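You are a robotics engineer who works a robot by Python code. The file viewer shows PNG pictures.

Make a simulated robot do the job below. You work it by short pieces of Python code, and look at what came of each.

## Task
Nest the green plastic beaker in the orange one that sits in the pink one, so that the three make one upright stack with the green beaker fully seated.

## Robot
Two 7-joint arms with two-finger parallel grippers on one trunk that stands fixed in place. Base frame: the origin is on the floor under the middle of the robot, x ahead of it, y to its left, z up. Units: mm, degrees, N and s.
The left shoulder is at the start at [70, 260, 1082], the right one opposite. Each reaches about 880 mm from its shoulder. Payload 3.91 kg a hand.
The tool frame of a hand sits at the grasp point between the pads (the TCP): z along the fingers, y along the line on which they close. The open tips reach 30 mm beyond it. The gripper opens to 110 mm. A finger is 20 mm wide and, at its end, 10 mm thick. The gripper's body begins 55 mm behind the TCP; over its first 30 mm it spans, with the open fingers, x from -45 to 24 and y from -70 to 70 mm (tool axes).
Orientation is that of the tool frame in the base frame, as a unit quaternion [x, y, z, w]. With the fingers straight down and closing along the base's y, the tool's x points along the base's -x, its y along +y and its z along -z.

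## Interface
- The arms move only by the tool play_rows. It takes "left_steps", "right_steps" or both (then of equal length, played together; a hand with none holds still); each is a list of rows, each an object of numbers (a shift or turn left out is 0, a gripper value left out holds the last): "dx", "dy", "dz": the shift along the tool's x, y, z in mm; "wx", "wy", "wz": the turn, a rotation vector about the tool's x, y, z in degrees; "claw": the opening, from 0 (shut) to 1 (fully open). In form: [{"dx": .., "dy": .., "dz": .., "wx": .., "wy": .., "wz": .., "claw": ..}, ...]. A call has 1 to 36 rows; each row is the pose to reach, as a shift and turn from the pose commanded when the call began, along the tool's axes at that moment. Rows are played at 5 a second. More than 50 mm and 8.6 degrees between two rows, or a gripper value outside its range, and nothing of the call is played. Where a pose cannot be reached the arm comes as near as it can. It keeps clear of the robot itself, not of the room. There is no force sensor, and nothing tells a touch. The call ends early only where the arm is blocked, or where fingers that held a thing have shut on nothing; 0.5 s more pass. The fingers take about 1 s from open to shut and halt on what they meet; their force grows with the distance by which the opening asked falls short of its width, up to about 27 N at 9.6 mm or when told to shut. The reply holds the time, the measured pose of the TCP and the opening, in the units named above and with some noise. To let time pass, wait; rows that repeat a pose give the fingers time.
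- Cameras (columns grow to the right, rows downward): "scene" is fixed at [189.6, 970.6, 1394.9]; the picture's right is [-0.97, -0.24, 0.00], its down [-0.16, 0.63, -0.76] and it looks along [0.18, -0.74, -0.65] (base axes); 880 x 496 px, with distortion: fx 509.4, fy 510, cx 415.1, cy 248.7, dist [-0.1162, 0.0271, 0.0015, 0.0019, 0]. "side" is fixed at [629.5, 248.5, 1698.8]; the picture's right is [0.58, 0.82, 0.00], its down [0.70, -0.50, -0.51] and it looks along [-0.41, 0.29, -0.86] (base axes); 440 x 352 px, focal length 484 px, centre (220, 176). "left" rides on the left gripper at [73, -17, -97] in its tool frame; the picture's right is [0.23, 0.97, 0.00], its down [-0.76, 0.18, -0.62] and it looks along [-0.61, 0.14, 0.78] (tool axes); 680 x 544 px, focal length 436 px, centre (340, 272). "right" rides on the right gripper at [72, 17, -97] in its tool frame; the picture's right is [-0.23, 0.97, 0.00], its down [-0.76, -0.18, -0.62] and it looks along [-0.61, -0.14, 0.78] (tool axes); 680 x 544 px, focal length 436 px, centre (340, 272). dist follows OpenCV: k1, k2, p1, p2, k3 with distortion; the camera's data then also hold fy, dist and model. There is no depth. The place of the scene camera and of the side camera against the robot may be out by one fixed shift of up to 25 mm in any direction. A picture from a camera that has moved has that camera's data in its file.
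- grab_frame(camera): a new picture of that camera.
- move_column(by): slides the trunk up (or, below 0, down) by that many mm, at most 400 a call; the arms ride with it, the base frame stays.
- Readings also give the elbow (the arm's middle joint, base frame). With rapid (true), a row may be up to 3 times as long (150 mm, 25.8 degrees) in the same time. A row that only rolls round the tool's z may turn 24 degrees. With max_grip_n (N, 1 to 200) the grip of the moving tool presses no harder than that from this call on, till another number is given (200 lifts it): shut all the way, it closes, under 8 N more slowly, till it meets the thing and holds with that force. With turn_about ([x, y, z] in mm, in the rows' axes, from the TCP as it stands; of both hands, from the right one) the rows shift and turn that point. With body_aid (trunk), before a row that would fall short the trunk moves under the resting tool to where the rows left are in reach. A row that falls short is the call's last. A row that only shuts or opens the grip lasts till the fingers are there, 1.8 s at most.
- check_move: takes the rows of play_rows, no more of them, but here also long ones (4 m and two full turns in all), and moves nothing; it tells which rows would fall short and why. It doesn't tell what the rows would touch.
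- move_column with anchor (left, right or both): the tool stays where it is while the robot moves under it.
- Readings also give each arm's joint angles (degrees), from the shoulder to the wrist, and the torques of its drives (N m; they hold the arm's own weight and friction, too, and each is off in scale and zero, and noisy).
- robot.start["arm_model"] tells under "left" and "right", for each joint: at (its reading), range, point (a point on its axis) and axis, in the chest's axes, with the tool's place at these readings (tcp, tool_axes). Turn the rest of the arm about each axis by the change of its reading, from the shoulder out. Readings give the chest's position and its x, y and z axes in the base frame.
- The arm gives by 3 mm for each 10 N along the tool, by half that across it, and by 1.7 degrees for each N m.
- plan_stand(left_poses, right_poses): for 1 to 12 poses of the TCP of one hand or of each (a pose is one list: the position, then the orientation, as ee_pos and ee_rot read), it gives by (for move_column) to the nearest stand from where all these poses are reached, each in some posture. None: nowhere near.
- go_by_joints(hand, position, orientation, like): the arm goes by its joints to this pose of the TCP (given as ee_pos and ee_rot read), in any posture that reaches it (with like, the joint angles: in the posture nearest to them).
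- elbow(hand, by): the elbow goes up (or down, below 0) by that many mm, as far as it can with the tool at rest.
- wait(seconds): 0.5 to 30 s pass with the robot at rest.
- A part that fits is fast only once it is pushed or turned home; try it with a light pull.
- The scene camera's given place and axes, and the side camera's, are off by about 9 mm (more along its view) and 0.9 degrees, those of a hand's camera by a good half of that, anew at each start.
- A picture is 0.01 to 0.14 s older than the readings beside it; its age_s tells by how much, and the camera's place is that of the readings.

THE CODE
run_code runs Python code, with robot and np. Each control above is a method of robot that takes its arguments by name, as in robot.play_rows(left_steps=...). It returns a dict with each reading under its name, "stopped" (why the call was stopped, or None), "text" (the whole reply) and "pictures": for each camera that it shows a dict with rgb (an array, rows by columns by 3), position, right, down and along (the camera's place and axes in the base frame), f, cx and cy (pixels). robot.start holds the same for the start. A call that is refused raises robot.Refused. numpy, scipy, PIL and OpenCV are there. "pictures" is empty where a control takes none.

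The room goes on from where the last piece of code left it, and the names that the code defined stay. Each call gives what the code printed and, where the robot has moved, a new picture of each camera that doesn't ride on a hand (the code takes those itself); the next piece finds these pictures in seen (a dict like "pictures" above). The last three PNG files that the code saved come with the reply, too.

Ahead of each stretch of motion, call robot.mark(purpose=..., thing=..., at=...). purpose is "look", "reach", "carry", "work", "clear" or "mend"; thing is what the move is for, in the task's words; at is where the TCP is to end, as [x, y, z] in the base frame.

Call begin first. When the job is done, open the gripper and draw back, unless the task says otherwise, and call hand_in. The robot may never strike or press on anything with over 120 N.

Request:
begin()

```text
The code runs in /workdir/runs/start0.
time_s: 0.0
left_ee_pos: [361.1, 529.6, 1073.3]
left_ee_rot: [0.0, 1.0, 0.0, 0.0]
left_grip_width: 110.1
left_joint angles: [-1.7, 135.8, 2.5, 109.4, -71.2, 42.5, 118.6]
left_joint torques: [9.09, 12.88, 6.62, -4.39, -0.16, 0.18, -0.21]
left_elbow: [108.0, 526.4, 1357.9]
right_ee_pos: [456.8, 5.7, 1049.8]
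right_ee_rot: [-0.001, 1.0, 0.0, 0.001]
right_grip_width: 110.0
right_joint angles: [135.7, -1.1, -109.8, 94.6, -64.9, 43.9, -172.5]
right_joint torques: [16.47, 6.41, 7.97, -5.07, 0.04, -0.07, 0.12]
right_elbow: [339.8, -220.0, 1346.7]
trunk travel left (down, up): [-592.0, 348.0]
chest position: [-0.1, -0.4, 1081.6]
chest axes: [[1.0, 0.0004, -0.0001], [-0.0004, 1.0, -0.0002], [0.0001, 0.0002, 1.0]]
at 0 s; pictures: scene, side
```

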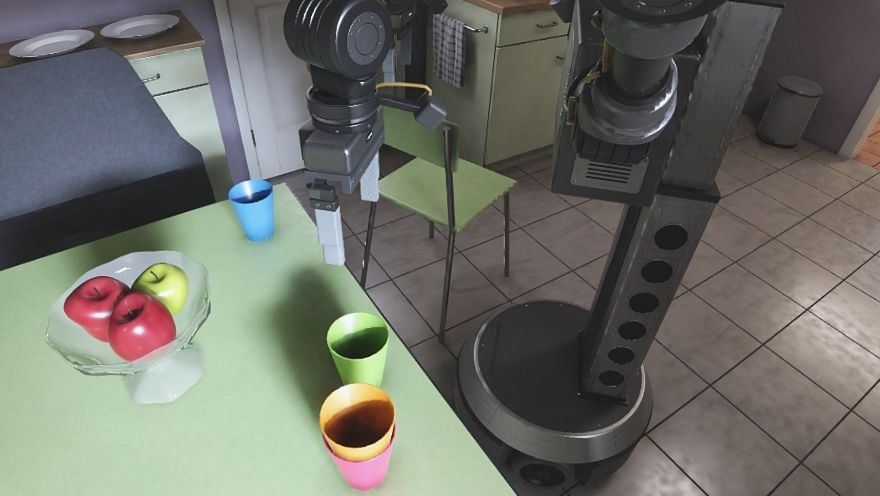

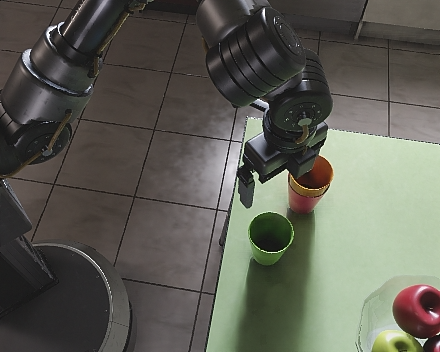

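```python
from PIL import Image
import cv2
print(robot.start.keys())
print(robot.start['arm_model'])
P={}
for c in ['scene','side','left','right']:
    r=robot.grab_frame(camera=c)
    p=r['pictures'][c]; P[c]=p
    print(c,{k:v for k,v in p.items() if k!='rgb'})
Image.fromarray(P['left']['rgb']).save('l.png')
Image.fromarray(P['scene']['rgb'][290:496,280:440]).resize((800,1030),Image.BICUBIC).save('s.png')
Image.fromarray(P['side']['rgb'][130:290,220:360]).resize((840,960),Image.BICUBIC).save('d.png')
```

```text
dict_keys(['stopped', 'text', 'time_s', 'left_ee_pos', 'left_ee_rot', 'left_grip_width', 'left_joint angles', 'left_joint torques', 'left_elbow', 'right_ee_pos', 'right_ee_rot', 'right_grip_width', 'right_joint angles', 'right_joint torques', 'right_elbow', 'trunk travel left (down, up)', 'chest position', 'chest axes', 'pictures', 'arm_model'])
{'left': {'at': [-1.74, 135.78, 2.55, 109.39, -71.22, 42.53, 118.59], 'range': [[-66.0, 170.0], [-23.0, 147.0], [-147.0, 147.0], [2.0, 144.0], [-84.0, 84.0], [-115.0, 115.0], [-172.0, 172.0]], 'point': [[69.9, 187.5, 0.1], [69.9, 259.9, 0.1], [72.3, 339.0, 81.5], [109.1, 522.7, 271.3], [337.1, 482.1, 237.2], [362.2, 528.1, 180.1], [362.2, 528.2, 125.1]], 'axis': [[0.0, -1.0, -0.0002], [0.9995, 0.0, -0.0303], [-0.0217, -0.6972, -0.7166], [0.0233, 0.7162, -0.6975], [-0.3523, -0.6471, -0.6762], [-0.8783, 0.4782, 0.0], [-0.0001, -0.0001, 1.0]], 'slides': [False, False, False, False, False, False, False], 'tcp': [362.2, 528.2, -9.9], 'tool_axes': [[-1.0, -0.0004, -0.0001], [-0.0004, 1.0, 0.0001], [0.0001, 0.0001, -1.0]]}, 'right': {'at': [135.7, -1.14, -109.77, 94.61, -64.9, 43.88, -172.46], 'range': [[-66.0, 170.0], [-23.0, 147.0], [-147.0, 147.0], [2.0, 144.0], [-84.0, 84.0], [-115.0, 115.0], [-172.0, 172.0]], 'point': [[69.9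, -188.0, 0.0], [69.9, -260.4, 0.0], [149.1, -258.2, 81.3], [341.2, -223.7, 263.1], [403.3, -3.5, 213.5], [456.6, 3.5, 157.7], [456.6, 3.5, 102.7]], 'axis': [[0.0, -1.0, -0.0002], [0.7158, 0.0002, -0.6983], [0.6982, 0.0198, 0.7156], [-0.6783, 0.3381, 0.6524], [0.7143, 0.0953, 0.6933], [-0.1318, 0.9913, -0.0006], [0.0002, -0.0005, -1.0]], 'slides': [False, False, False, False, False, False, False], 'tcp': [456.6, 3.4, -32.3], 'tool_axes': [[-1.0, -0.0005, -0.0002], [-0.0005, 1.0, -0.0005], [0.0002, -0.0005, -1.0]]}}
scene {'position': array([ 189.6,  970.6, 1394.9]), 'right': array([-0.9708, -0.2399,  0.    ]), 'down': array([-0.1554,  0.6289, -0.7618]), 'along': array([ 0.1828, -0.7396, -0.6478]), 'f': 509.4, 'cx': 415.1, 'cy': 248.7, 'fy': 510.0, 'dist': array([-0.1162,  0.0271,  0.0015,  0.0019,  0.    ]), 'model': 'radial', 'age_s': 0.119}
side {'position': array([ 629.5,  248.5, 1698.8]), 'right': array([0.5774, 0.8164, 0.    ]), 'down': array([ 0.7034, -0.4975, -0.5078]), 'along': array([-0.4146,  0.2932, -0.8615]), 'f': 483.6, 'cx': 220.0, 'cy': 176.0, 'age_s': 0.122}
left {'position': array([ 288.6,  511.2, 1169.1]), 'right': array([-0.2277,  0.9738, -0.0023]), 'down': array([0.7614, 0.1795, 0.6229]), 'along': array([ 0.607 ,  0.1401, -0.7823]), 'f': 436.1, 'cx': 340.0, 'cy': 272.0, 'age_s': 0.044}
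right {'position': array([ 383.7,   21.8, 1147.1]), 'right': array([ 2.263e-01,  9.741e-01, -5.000e-04]), 'down': array([ 0.7617, -0.1767,  0.6234]), 'along': array([ 0.6072, -0.1414, -0.7819]), 'f': 436.1, 'cx': 340.0, 'cy': 272.0, 'age_s': 0.042}
at 0 s; pictures: l.png, s.png, d.png
```

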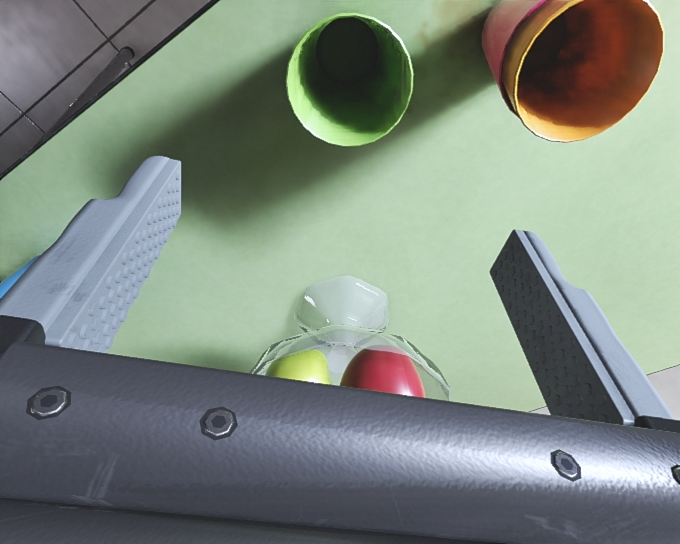

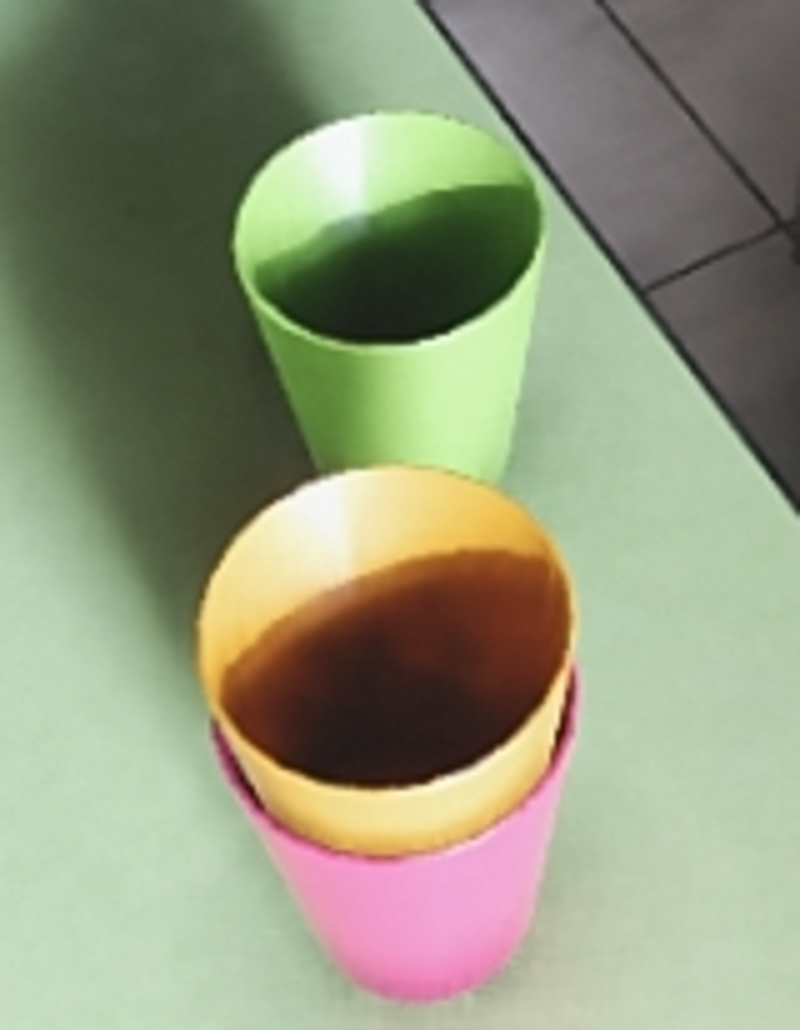

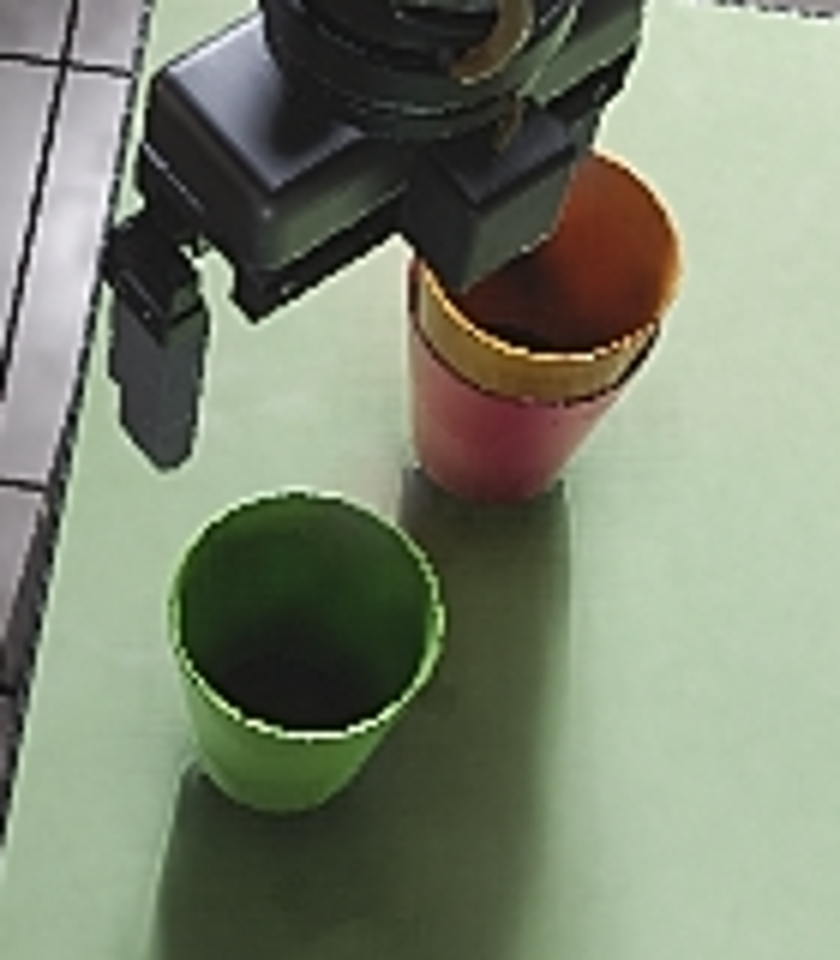

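```python
im=P['left']['rgb'][0:170,260:680].astype(float)/255
Image.fromarray((im**0.55*255).astype(np.uint8)).resize((1680,680),Image.BICUBIC).save('l.png')
Image.fromarray(P['right']['rgb']).save('r.png')
```

```text
at 0 s; pictures: l.png, r.png
```

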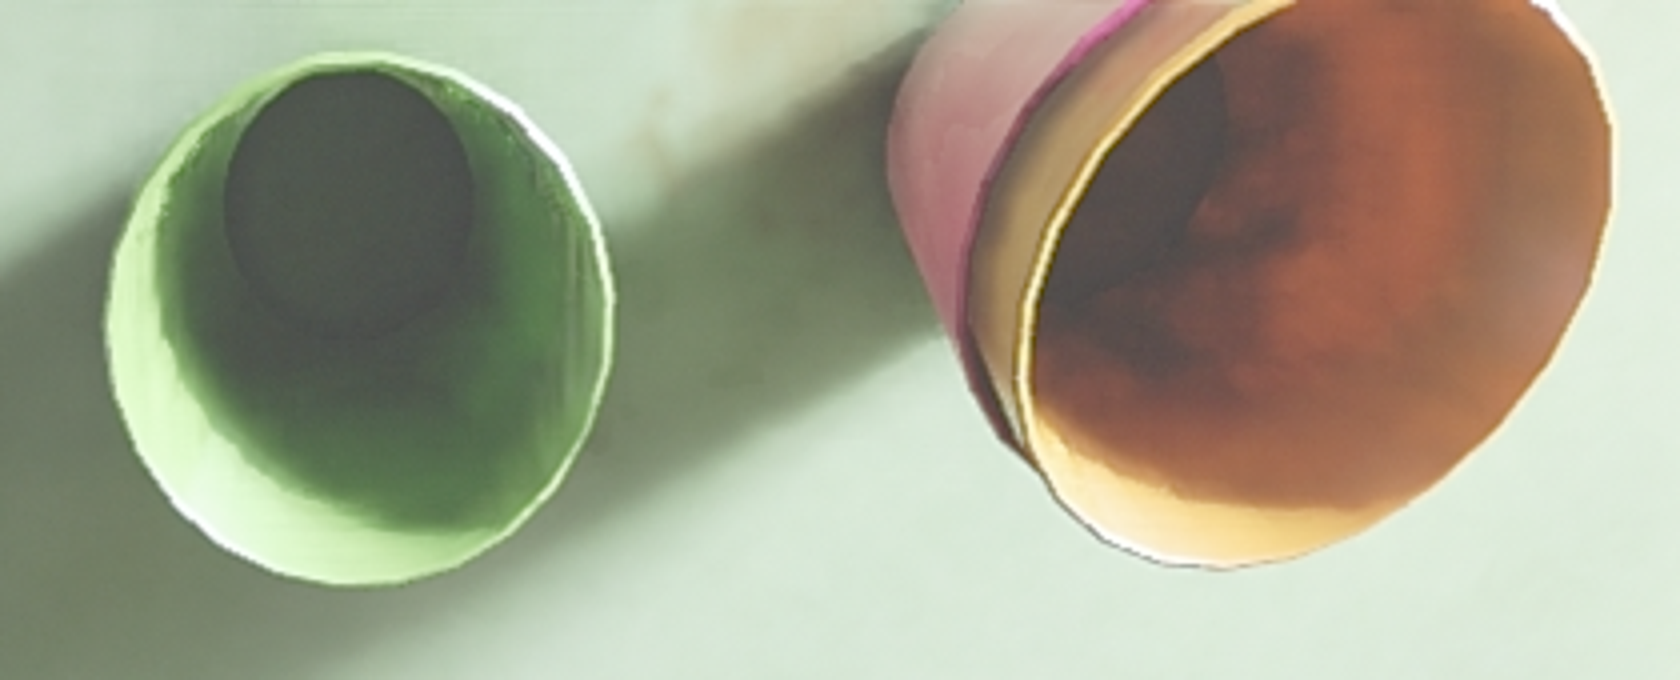

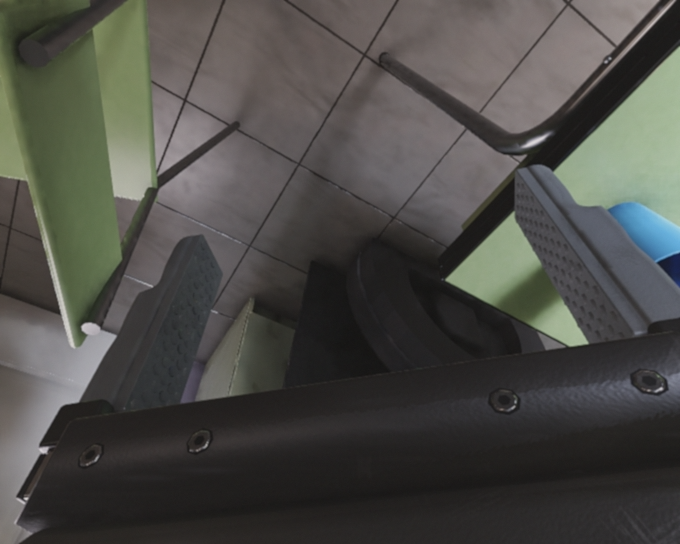

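```python
from scipy.optimize import least_squares
from scipy.spatial.transform import Rotation as R
def rays(p,uv):
    uv=np.array(uv,float).reshape(-1,2)
    K=np.array([[p['f'],0,p['cx']],[0,p.get('fy',p['f']),p['cy']],[0,0,1]])
    n=cv2.undistortPoints(uv[:,None,:],K,np.array(p.get('dist',np.zeros(5)),float))[:,0]
    d=n[:,:1]*p['right']+n[:,1:]*p['down']+p['along']
    return d/np.linalg.norm(d,axis=1)[:,None]
def proj(p,X):
    X=np.array(X,float).reshape(-1,3)-p['position']
    c=np.c_[X@p['right'],X@p['down'],X@p['along']]
    K=np.array([[p['f'],0,p['cx']],[0,p.get('fy',p['f']),p['cy']],[0,0,1]])
    return cv2.projectPoints(c,np.zeros(3),np.zeros(3),K,np.array(p.get('dist',np.zeros(5)),float))[0][:,0]
def cr(pts,o,s): return np.array(pts,float)/s+np.array(o)
obs=[
('left','g',cr([(105,325),(125,230),(170,150),(235,85),(300,56),(360,51),(440,67),(510,105),(570,170),(605,240),(616,310),(600,400),(555,495),(500,545),(440,577),(370,587),(290,578),(220,545),(160,485),(120,410)],(260,0),4)),
('left','o',cr([(1250,0),(1170,65),(1090,155),(1040,245),(1016,340),(1016,410),(1050,495),(1110,545),(1200,570),(1300,555),(1400,508),(1500,425),(1570,330),(1612,220),(1613,140),(1590,60),(1550,0)],(260,0),4)),
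('left','p',cr([(1120,0),(1040,80),(985,170),(958,260),(953,330),(975,400),(1005,443)],(260,0),4)),
('scene','g',cr([(233,245),(250,190),(300,140),(390,111),(470,125),(525,165),(546,220),(530,275),(470,325),(390,349),(320,340),(260,300)],(280,290),5)),
('scene','o',cr([(197,640),(215,565),(280,495),(390,464),(480,480),(550,540),(577,620),(555,700),(490,760),(390,795),(290,778),(220,715)],(280,290),5)),
('scene','p',cr([(212,735),(250,812),(310,852),(380,863),(460,845),(530,795),(572,735),(582,680)],(280,290),5)),
('scene','pb',cr([(345,965),(380,993),(420,1001),(470,990),(520,950)],(280,290),5)),
('side','g',cr([(168,615),(190,545),(240,503),(300,489),(370,508),(425,560),(445,620),(425,685),(370,728),(310,740),(240,722),(190,675)],(220,130),6)),
('side','gb',cr([(215,785),(250,808),(290,813),(330,797)],(220,130),6)),
('side','o',cr([(600,150),(650,185),(683,260),(660,320),(610,352),(550,360),(490,345),(440,305),(418,265)],(220,130),6)),
('side','p',cr([(410,310),(440,362),(490,395),(550,406),(610,390),(650,350)],(220,130),6)),
('side','pb',cr([(430,480),(470,500),(510,503),(550,485)],(220,130),6)),
]
cams=['left','scene','side']
def circ(x):
    gx,gy,ox,oy,zt,H,dz,r,rb,px,py=x[:11]
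    return {'g':(gx,gy,zt+H,r),'gb':(gx,gy,zt,rb),'o':(ox,oy,zt+H+dz,r),'p':(px,py,zt+H,r),'pb':(px,py,zt,rb)}
def res(x):
    C=circ(x);out=[]
    for c,k,uv in obs:
        i=cams.index(c);e=x[11+6*i:17+6*i]
        d=R.from_rotvec(np.radians(e[3:])).apply(rays(P[c],uv));o=P[c]['position']+e[:3]
        cx,cy,z,r=C[k];t=(z-o[2])/d[:,2];X=o+t[:,None]*d
        out+=list((np.hypot(X[:,0]-cx,X[:,1]-cy)-r)/t*P[c]['f']/0.6)
    for i,(a,b) in enumerate([(3,.35),(12,.6),(12,.6)]):
        e=x[11+6*i:17+6*i]; out+=list(e[:3]/a)+list(e[3:]/b)
    out+=[(x[2]-x[9])/1.5,(x[3]-x[10])/1.5]
    return np.array(out)
x0=np.r_[340,530,320,650,780,100,20,38,26,320,650,np.zeros(18)]
s=least_squares(res,x0);np.set_printoptions(precision=2,suppress=True)
print(s.x[:11],s.x[11:].reshape(3,6),s.cost,len(s.fun));print(np.sqrt(np.diag(np.linalg.inv(s.jac.T@s.jac)))[:11])
S0=s.x.copy()
```

```text
[371.6  540.52 324.24 676.1  752.51 104.26  30.27  43.21  28.51 324.12
 675.74] [[ 0.91  0.41 -0.3   0.6   0.1  -0.07]
 [-7.84 -2.84  2.88 -0.4  -0.19  0.25]
 [-6.77 -3.76  1.94  0.02  0.11 -0.08]] 30.747650037271047 136
[3.34 3.07 3.24 3.75 8.14 3.73 0.69 0.64 1.3  3.26 3.77]
at 0 s; pictures: none, as the robot has not moved
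```

```python
cmd=np.array(robot.start['left_ee_pos'],float)
Rt=R.from_quat([0,1,0,0]).as_matrix()
def rows_for(pts,claw=None):
    out=[]
    for i,p in enumerate(pts):
        d=Rt.T@(np.array(p)-cmd)
        row=dict(dx=float(d[0]),dy=float(d[1]),dz=float(d[2]))
        if claw is not None: row['claw']=float(claw[i] if hasattr(claw,'__len__') else claw)
        out.append(row)
    return out
def line(a,b,n):
    t=np.arange(1,n+1)/n; t=t*t*(3-2*t)
    return np.array(a)+t[:,None]*(np.array(b)-np.array(a))
def play(pts,claw=None,**k):
    global cmd
    r=robot.play_rows(left_steps=rows_for(pts,claw),**k)
    cmd=np.array(pts[-1],float)
    print({k:r[k] for k in ['stopped','time_s','left_ee_pos','left_ee_rot','left_grip_width','left_joint torques']})
    return r
print(robot.check_move(left_steps=rows_for([[371.6,540.5,930],[371.6,540.5,862],[371.6,540.5,1020],[324,676,1020],[324,676,915]]))['text'])
tgt=[371.6,540.5,930]
robot.mark(purpose='reach',thing='green plastic beaker',at=[371.6,540.5,866])
r=play(line(cmd,tgt,8))
P['l2']=robot.grab_frame(camera='left')['pictures']['left']
print({k:v for k,v in P['l2'].items() if k!='rgb'})
Image.fromarray(P['l2']['rgb']).resize((1360,1088),Image.BICUBIC).save('l.png')
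```

```text
every row is in reach
{'stopped': None, 'time_s': 2.1, 'left_ee_pos': [371.1, 540.9, 927.7], 'left_ee_rot': [-0.001, 1.0, 0.0, -0.001], 'left_grip_width': 110.1, 'left_joint torques': [11.48, 13.61, 6.88, -2.12, -0.12, 0.14, -0.13]}
{'position': array([ 298.8,  523.2, 1024.6]), 'right': array([-0.23,  0.97, -0.  ]), 'down': array([0.76, 0.18, 0.62]), 'along': array([ 0.6 ,  0.14, -0.78]), 'f': 436.1, 'cx': 340.0, 'cy': 272.0, 'age_s': 0.039}
at 2 s; pictures: scene, side, l.png
```

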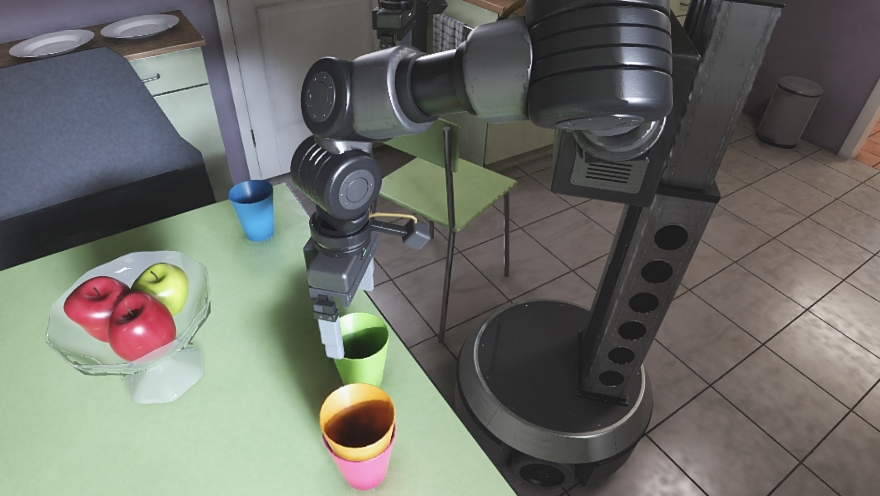

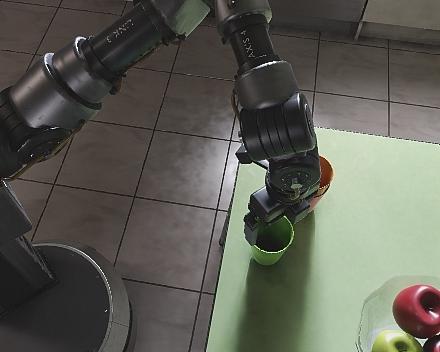

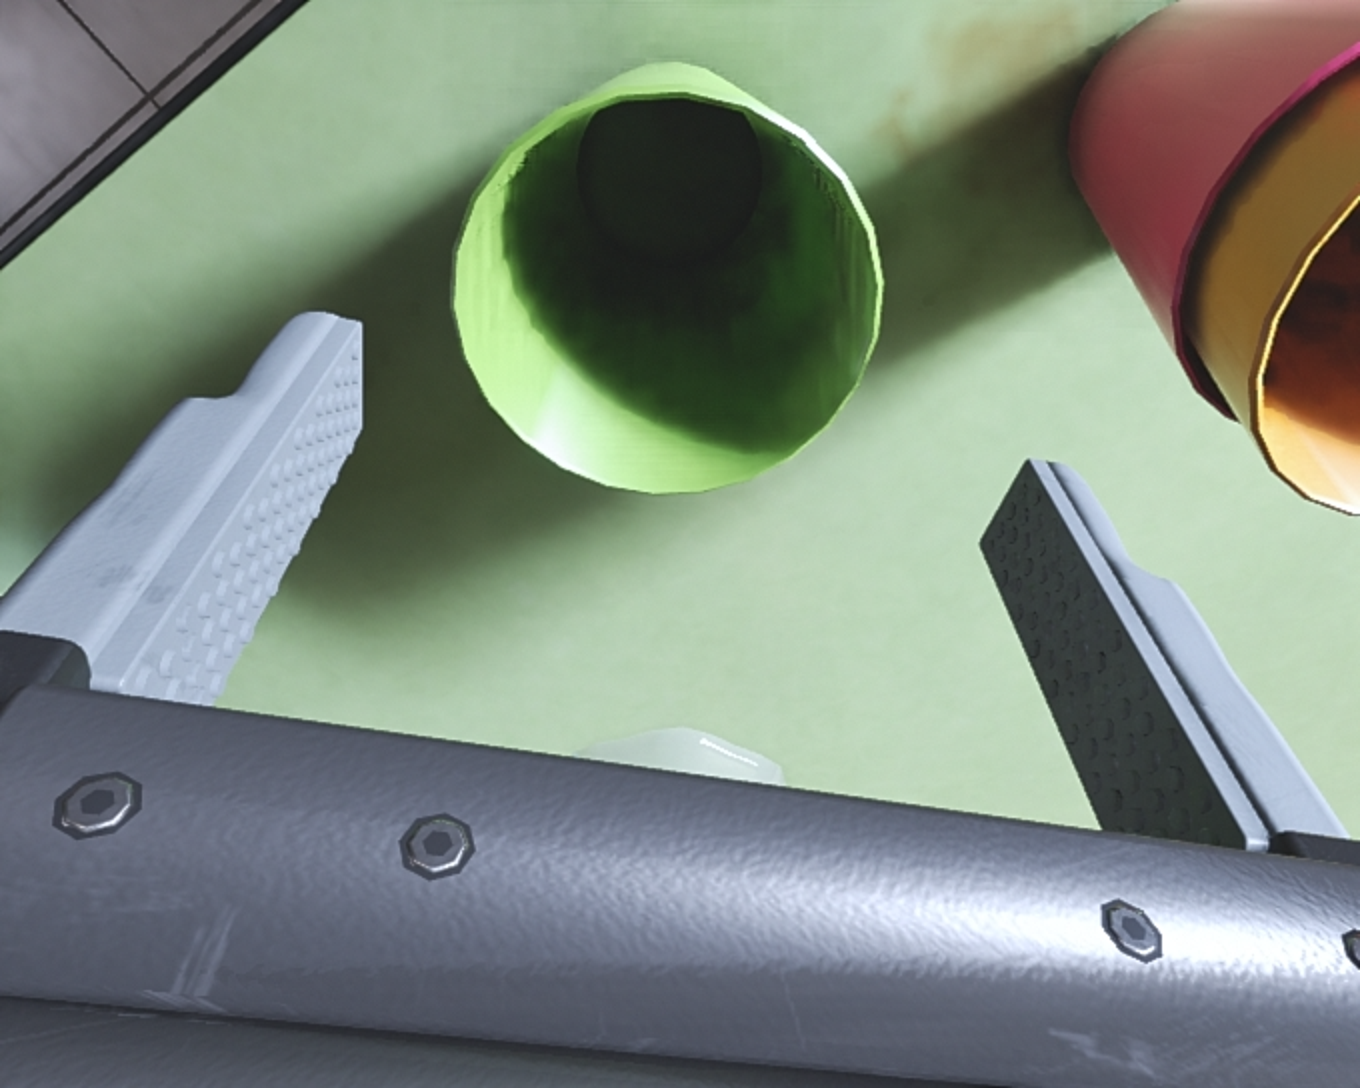

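```python
r2=robot.grab_frame(camera='left');print(r2['left_ee_pos'],r2['left_ee_rot'],r2['chest position'])
tcp2=np.array(r['left_ee_pos']);R2=R.from_quat(r['left_ee_rot'])
tips=np.array([(10,-55,30),(-10,-55,30),(10,55,30),(-10,55,30)])
print(proj(P['l2'],tcp2+R2.apply(tips))*2)
obs2=obs+[
('l2','g',cr([(451,290),(457,242),(472,196),(505,149),(545,120),(600,98),(660,92),(715,96),(765,109),(803,128),(845,172),(874,226),(885,285),(878,335),(858,385),(828,428),(785,462),(735,484),(675,493),(610,487),(558,467),(518,438),(483,397),(461,350)],(0,0),2)),
('l2','gb',cr([(640,66),(672,61),(705,67)],(0,0),2)),
('l2','o',cr([(1358,192),(1305,250),(1268,318),(1251,385),(1252,430),(1272,472),(1310,502),(1352,515)],(0,0),2)),
('l2','p',cr([(1358,42),(1310,75),(1262,125),(1215,185),(1183,252),(1172,315),(1178,358),(1198,395),(1230,419)],(0,0),2)),
('l2','pb',cr([(1070,135),(1078,98),(1100,60),(1130,30)],(0,0),2)),
]
ptobs=[('l2',tcp2+R2.apply([0,-55,30]),np.array([362.5,373.5])/2),('l2',tcp2+R2.apply([0,55,30]),np.array([1005,502])/2)]
def ci(c): return 0 if c[0]=='l' else (1 if c.startswith('sc') else 2)
def res2(x):
    C=circ(x);out=[]
    for c,k,uv in obs2:
        i=ci(c);e=x[11+6*i:17+6*i]
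        d=R.from_rotvec(np.radians(e[3:])).apply(rays(P[c],uv));o=P[c]['position']+e[:3]
        cx,cy,z,r=C[k];t=(z-o[2])/d[:,2];X=o+t[:,None]*d
        out+=list((np.hypot(X[:,0]-cx,X[:,1]-cy)-r)/t*P[c]['f']/(1.2 if i==0 else .7))
    for c,X,uv in ptobs:
        i=ci(c);e=x[11+6*i:17+6*i]
        d=R.from_rotvec(np.radians(e[3:])).apply(rays(P[c],uv))[0];o=P[c]['position']+e[:3]
        out+=list(np.cross(d,X-o)/0.7)
    for i,(a,b) in enumerate([(3,.4),(12,.6),(12,.6)]):
        e=x[11+6*i:17+6*i]; out+=list(e[:3]/a)+list(e[3:]/b)
    out+=[(x[2]-x[9])/1.5,(x[3]-x[10])/1.5]
    return np.array(out)
s=least_squares(res2,S0)
print(s.x[:11],s.x[11:].reshape(3,6),s.cost,len(s.fun));print(np.sqrt(np.diag(np.linalg.inv(s.jac.T@s.jac)))[:11])
S1=s.x.copy()
P['sc2']=seen['scene'];P['si2']=seen['side']
```

```text
Traceback (most recent call last):
  File "code5", line 1, in <module>
    r2=robot.grab_frame(camera='left');print(r2['left_ee_pos'],r2['left_ee_rot'],r2['chest position'])
                                             ~~^^^^^^^^^^^^^^^
KeyError: 'left_ee_pos'
at 2 s; pictures: none, as the robot has not moved
```

```python
print(r2['text'], r2['pictures']['left']['position'])
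tcp2=np.array(r['left_ee_pos']);R2=R.from_quat(r['left_ee_rot'])
tips=np.array([(10,-55,30),(-10,-55,30),(10,55,30),(-10,55,30)])
print(proj(P['l2'],tcp2+R2.apply(tips))*2)
obs2=obs+[
('l2','g',cr([(451,290),(457,242),(472,196),(505,149),(545,120),(600,98),(660,92),(715,96),(765,109),(803,128),(845,172),(874,226),(885,285),(878,335),(858,385),(828,428),(785,462),(735,484),(675,493),(610,487),(558,467),(518,438),(483,397),(461,350)],(0,0),2)),
('l2','gb',cr([(640,66),(672,61),(705,67)],(0,0),2)),
('l2','o',cr([(1358,192),(1305,250),(1268,318),(1251,385),(1252,430),(1272,472),(1310,502),(1352,515)],(0,0),2)),
('l2','p',cr([(1358,42),(1310,75),(1262,125),(1215,185),(1183,252),(1172,315),(1178,358),(1198,395),(1230,419)],(0,0),2)),
('l2','pb',cr([(1070,135),(1078,98),(1100,60),(1130,30)],(0,0),2)),
]
ptobs=[('l2',tcp2+R2.apply([0,-55,30]),np.array([362.5,373.5])/2),('l2',tcp2+R2.apply([0,55,30]),np.array([1005,502])/2)]
def ci(c): return 0 if c[0]=='l' else (1 if c.startswith('sc') else 2)
def res2(x):
    C=circ(x);out=[]
    for c,k,uv in obs2:
        i=ci(c);e=x[11+6*i:17+6*i]
        d=R.from_rotvec(np.radians(e[3:])).apply(rays(P[c],uv));o=P[c]['position']+e[:3]
        cx,cy,z,r=C[k];t=(z-o[2])/d[:,2];X=o+t[:,None]*d
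        out+=list((np.hypot(X[:,0]-cx,X[:,1]-cy)-r)/t*P[c]['f']/(1.2 if i==0 else .7))
    for c,X,uv in ptobs:
        i=ci(c);e=x[11+6*i:17+6*i]
        d=R.from_rotvec(np.radians(e[3:])).apply(rays(P[c],uv))[0];o=P[c]['position']+e[:3]
        out+=list(np.cross(d,X-o)/0.7)
    for i,(a,b) in enumerate([(3,.4),(12,.6),(12,.6)]):
        e=x[11+6*i:17+6*i]; out+=list(e[:3]/a)+list(e[3:]/b)
    out+=[(x[2]-x[9])/1.5,(x[3]-x[10])/1.5]
    return np.array(out)
s=least_squares(res2,S0)
print(s.x[:11],s.x[11:].reshape(3,6),s.cost,len(s.fun));print(np.sqrt(np.diag(np.linalg.inv(s.jac.T@s.jac)))[:11])
S1=s.x.copy()
P['sc2']=seen['scene'];P['si2']=seen['side']
```

```text
taken [ 298.8  523.2 1024.6]
[[ 347.27  293.41]
 [ 347.99  406.79]
 [1016.64  435.21]
 [ 966.31  526.92]]
[369.61 534.62 322.61 668.78 757.83  99.8   30.07  42.71  29.08 322.65
 668.56] [[ -2.44  -3.49  -2.72   0.32  -0.3   -0.07]
 [ -8.24 -13.06  -2.94  -0.45  -0.26   0.24]
 [ -9.76  -7.24  -6.5    0.09   0.2   -0.02]] 29.458333262441908 190
[0.9  0.59 1.   1.04 2.67 2.09 0.46 0.21 0.69 1.   1.04]
at 2 s; pictures: none, as the robot has not moved
```

```python
cmd=np.array([371.3,540.7,928.0])
tgt=np.array([369.6,534.7,866.5])
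robot.mark(purpose='reach',thing='green plastic beaker',at=list(map(float,tgt)))
pts=line(cmd,tgt,6)
pts[:,:2]=np.vstack([line(cmd,tgt,3),[tgt]*3])[:,:2]
r=play(pts)
P['l3']=robot.grab_frame(camera='left')['pictures']['left']
def corr(p,i,x=None):
    x=S1 if x is None else x
    e=x[11+6*i:17+6*i];Q=R.from_rotvec(np.radians(e[3:]));q=dict(p)
    q['position']=p['position']+e[:3]
    for k in ['right','down','along']: q[k]=Q.apply(p[k])
    return q
def ring(cx,cy,z,r,n=48):
    a=np.linspace(0,2*np.pi,n,endpoint=False);return np.c_[cx+r*np.cos(a),cy+r*np.sin(a),np.full(n,z)]
def overlay(p,i,rings,name,sc=2,box=None):
    im=cv2.resize(p['rgb'],None,fx=sc,fy=sc,interpolation=cv2.INTER_CUBIC)
    for g in rings:
        for u,v in proj(corr(p,i),ring(*g))*sc:
            if abs(u)<1e4 and abs(v)<1e4: cv2.circle(im,(int(round(u-.5)),int(round(v-.5))),2,(0,80,255),-1)
    if box: im=im[box[1]*sc:box[3]*sc,box[0]*sc:box[2]*sc]
    Image.fromarray(im).save(name)
C=circ(S1)
overlay(P['l3'],0,[C['g'],C['p']],'l.png')
```

```text
{'stopped': None, 'time_s': 3.8, 'left_ee_pos': [370.5, 533.5, 866.1], 'left_ee_rot': [0.0, 1.0, 0.0, 0.0], 'left_grip_width': 110.1, 'left_joint torques': [11.39, 13.8, 7.44, -1.6, -0.04, 0.25, -0.17]}
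at 4 s; pictures: scene, side, l.png
```

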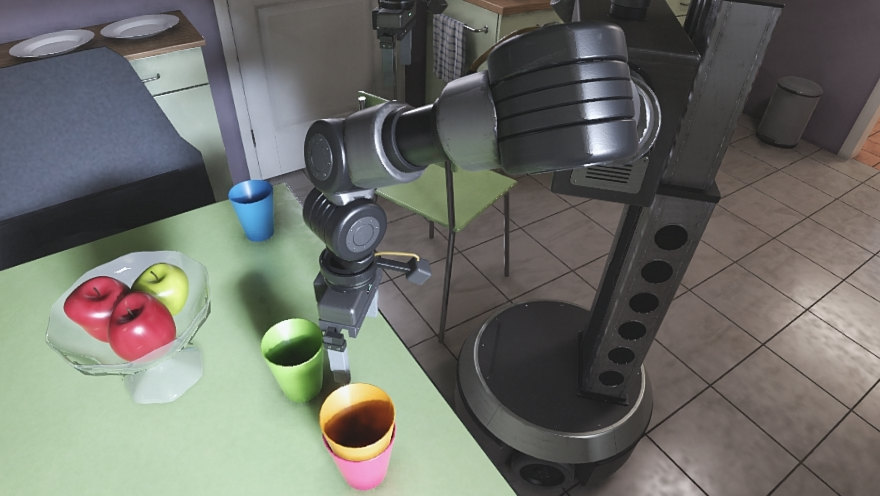

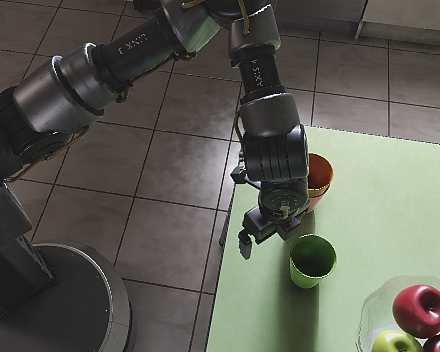

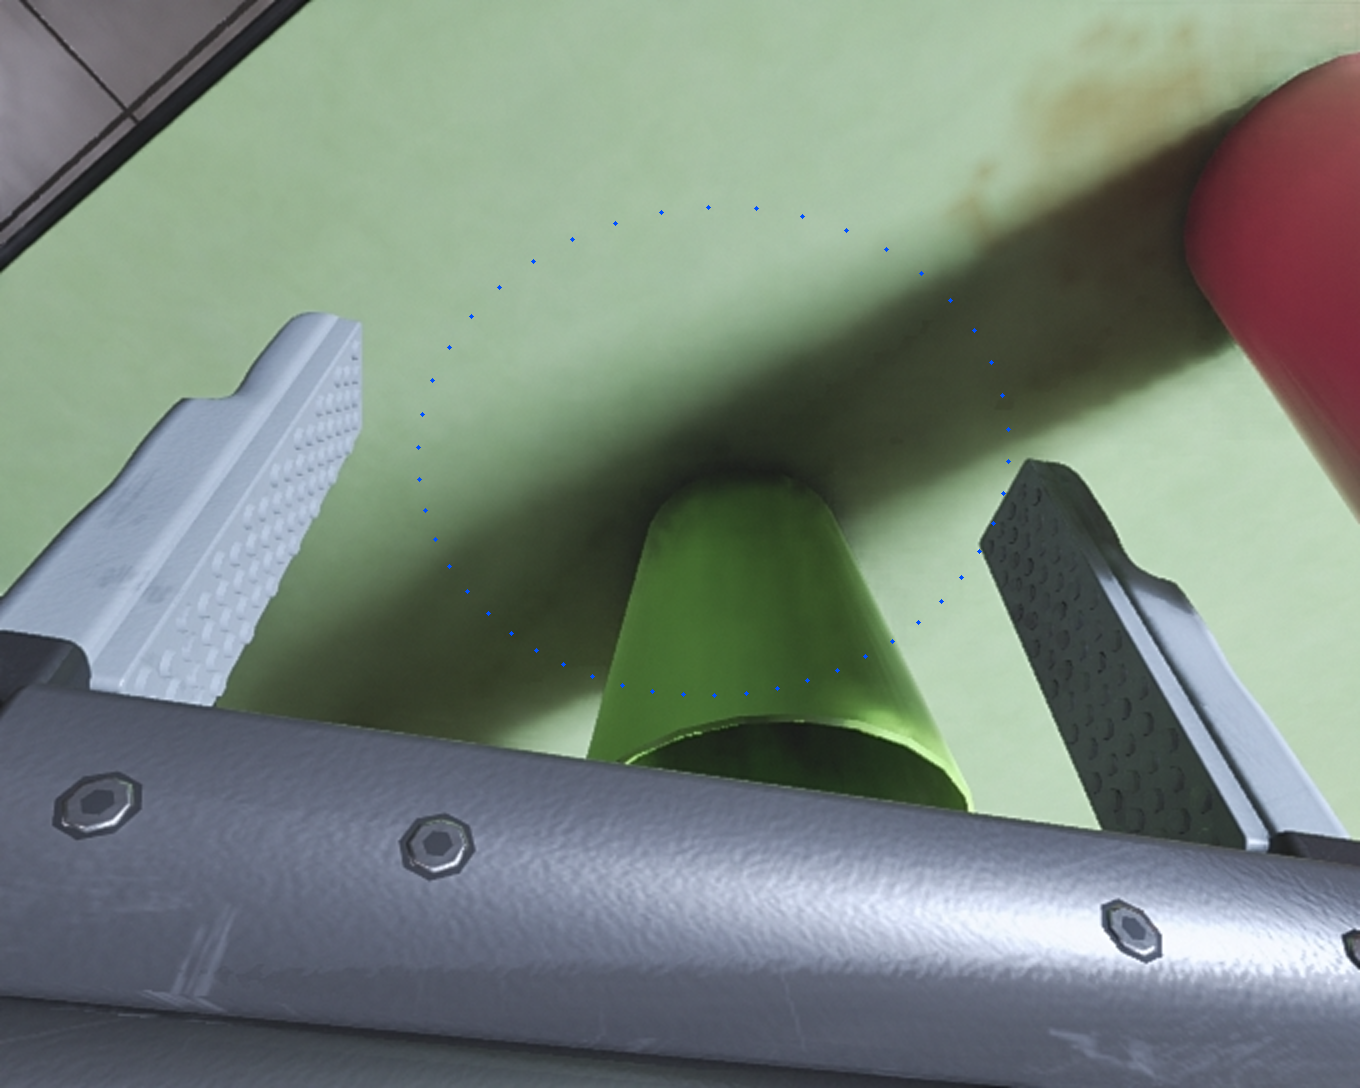

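```python
P['sc3']=robot.grab_frame(camera='scene')['pictures']['scene']
P['si3']=robot.grab_frame(camera='side')['pictures']['side']
P['l3b']=robot.grab_frame(camera='left')['pictures']['left']
overlay(P['sc3'],1,[C['o'],C['p']],'s.png',5,(240,290,420,496))
overlay(P['si3'],2,[C['o']],'d.png',6,(220,140,360,300))
overlay(P['l3b'],0,[C['pb']],'l.png')
```

```text
at 4 s; pictures: s.png, d.png, l.png
```

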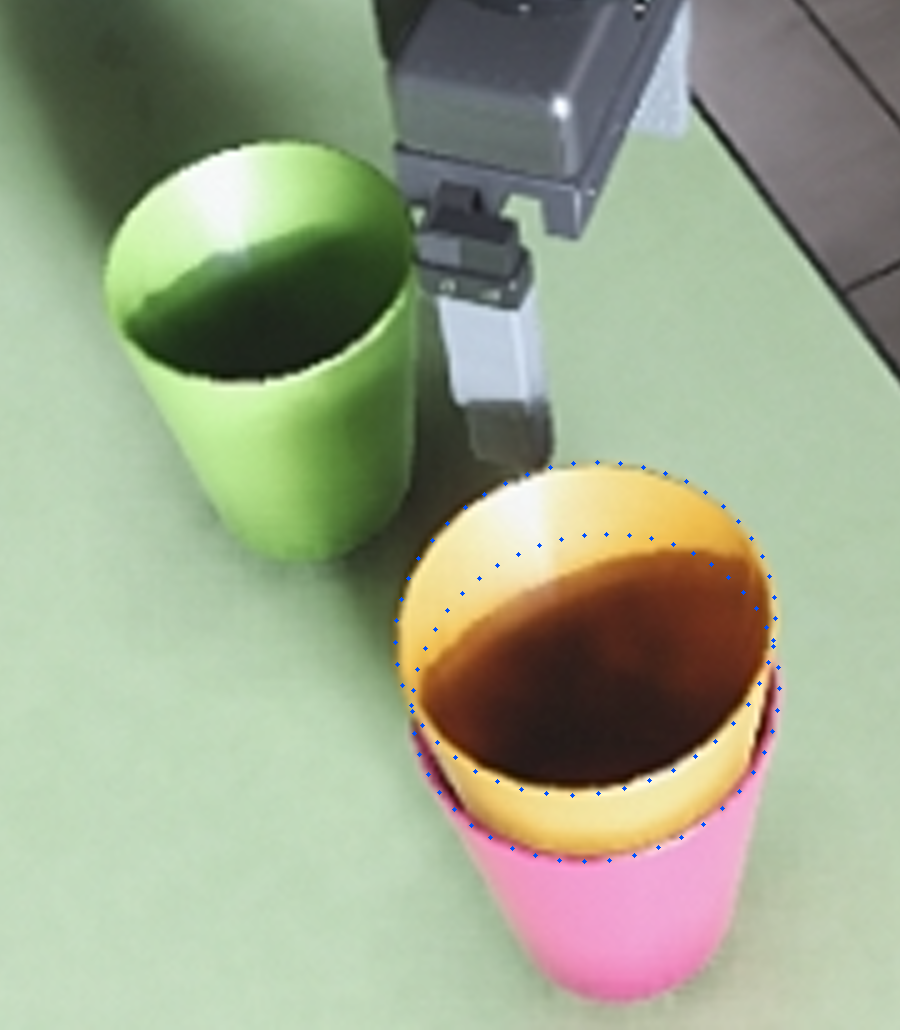

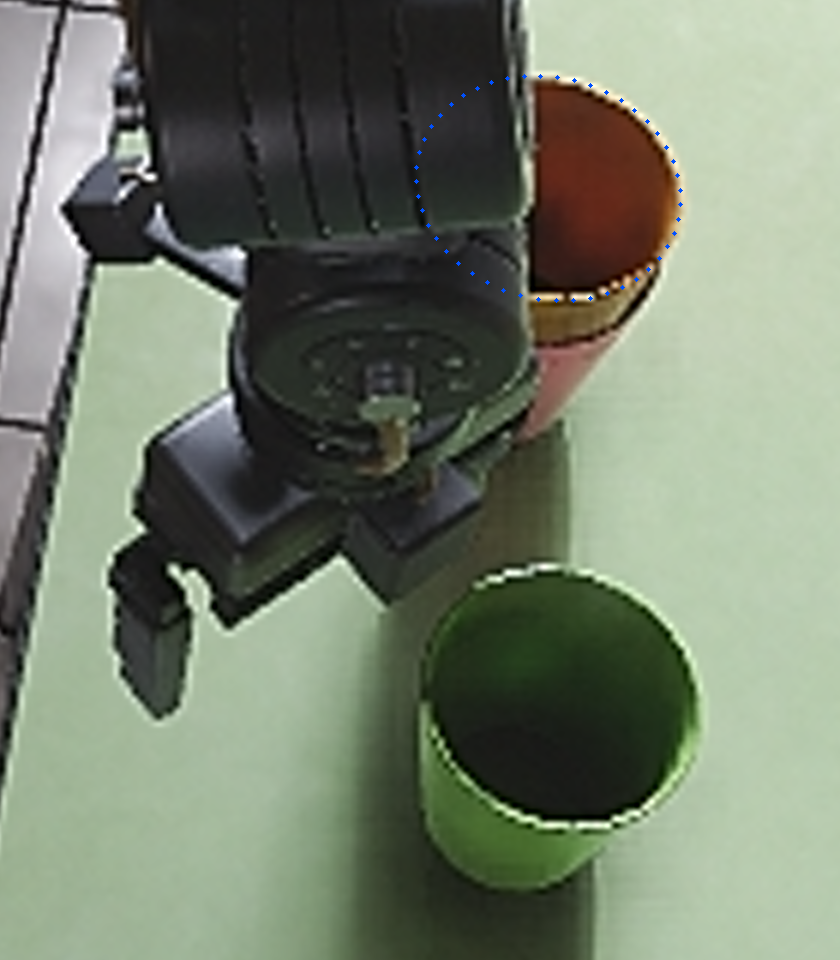

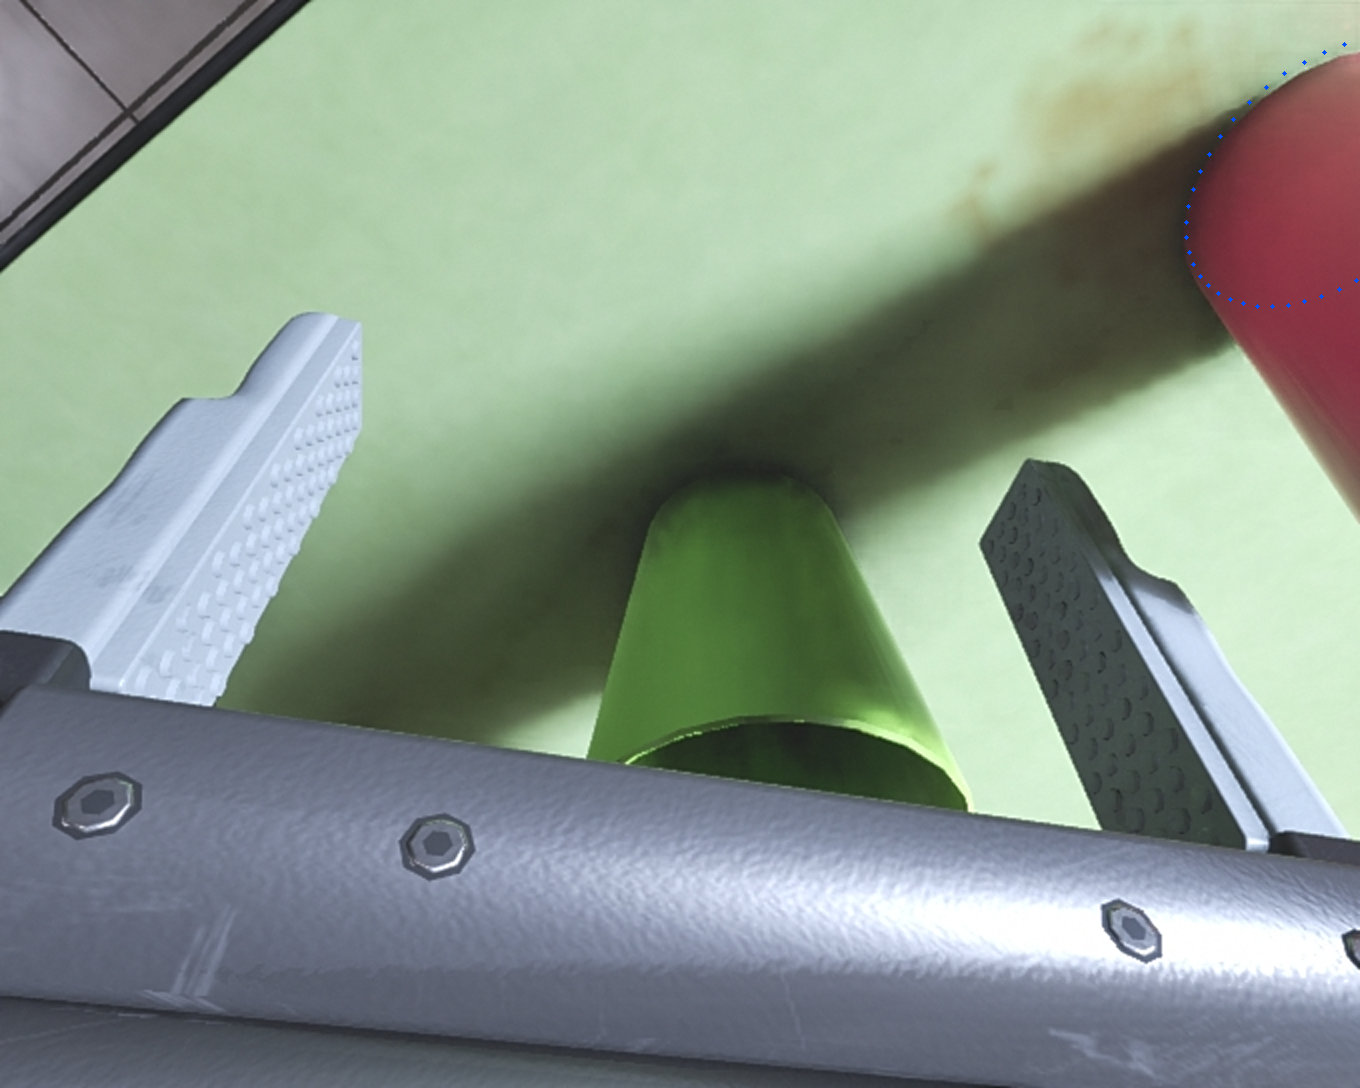

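```python
new=[('sc3',cr([(105,280),(125,215),(185,165),(280,139),(355,157),(403,200),(416,250),(395,305),(330,362),(245,386),(170,375),(122,335)],(240,290),5)),
('si3',cr([(422,690),(443,620),(490,578),(550,564),(620,582),(680,635),(705,710),(688,770),(640,815),(570,831),(500,810),(443,755)],(220,140),6)),
('l3b',cr([(622,762),(680,730),(735,718),(800,716),(860,720),(910,738),(955,772),(972,805)],(0,0),2))]
def onz(c,uv,z):
    q=corr(P[c],ci(c));d=rays(q,uv);t=(z-q['position'][2])/d[:,2];return q['position']+t[:,None]*d
for c,uv in new:
    X=onz(c,uv,C['g'][2])
    s=least_squares(lambda x:np.hypot(X[:,0]-x[0],X[:,1]-x[1])-C['g'][3],[460,560]);print(c,s.x,np.std(s.fun))
s=least_squares(lambda x:np.concatenate([np.hypot(*(onz(c,uv,x[2])[:,:2]-x[:2]).T)-x[3] for c,uv in new]),[460,560,857,43]);print(s.x,np.std(s.fun))
```

```text
sc3 [453.29 568.  ] 0.5091022313714949
si3 [452.   569.36] 0.20459890140258766
l3b [454.61 569.48] 0.37737166547432116
[452.53 568.89 859.16  42.51] 0.4634564481058506
at 4 s; pictures: none, as the robot has not moved
```

```python
def bez(ctrl,n):
    from math import comb
    ctrl=np.array(ctrl,float);m=len(ctrl)-1
    u=np.linspace(0,1,400)
    B=sum(comb(m,i)*(u**i*(1-u)**(m-i))[:,None]*ctrl[i] for i in range(m+1))
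    L=np.r_[0,np.cumsum(np.linalg.norm(np.diff(B,axis=0),axis=1))]
    t=np.arange(1,n+1)/n;t=t*t*(3-2*t)*L[-1]
    return np.array([np.interp(t,L,B[:,k]) for k in range(3)]).T
G=np.array([453.5,569.6,866.5])
ctrl=[cmd,[388,569.6,866.5],G]
pp=bez(ctrl,80)
def clr(c,rad):
    m=1e9
    for p in pp:
        for lo,hi in [(55,72),(-72,-55)]:
            q=np.clip(c,[p[0]-10,p[1]+lo],[p[0]+10,p[1]+hi]);m=min(m,np.linalg.norm(q-c)-rad)
    return m
a,b=clr(G[:2],42.7),clr(np.array(C['o'][:2]),42.7);print(a,b)
assert min(a,b)>9
robot.mark(purpose='reach',thing='green plastic beaker',at=list(map(float,G)))
r=play(bez(ctrl,8))
P['l4']=robot.grab_frame(camera='left')['pictures']['left']
overlay(P['l4'],0,[(r['left_ee_pos'][0],r['left_ee_pos'][1],857.6,42.7)],'l.png')
```

```text
12.011393008396226 25.03072804762553
{'stopped': None, 'time_s': 5.8, 'left_ee_pos': [454.9, 567.8, 866.6], 'left_ee_rot': [0.0, 1.0, -0.001, -0.001], 'left_grip_width': 110.1, 'left_joint torques': [16.57, 11.68, 6.02, -2.63, -0.15, 0.06, -0.16]}
at 6 s; pictures: scene, side, l.png
```

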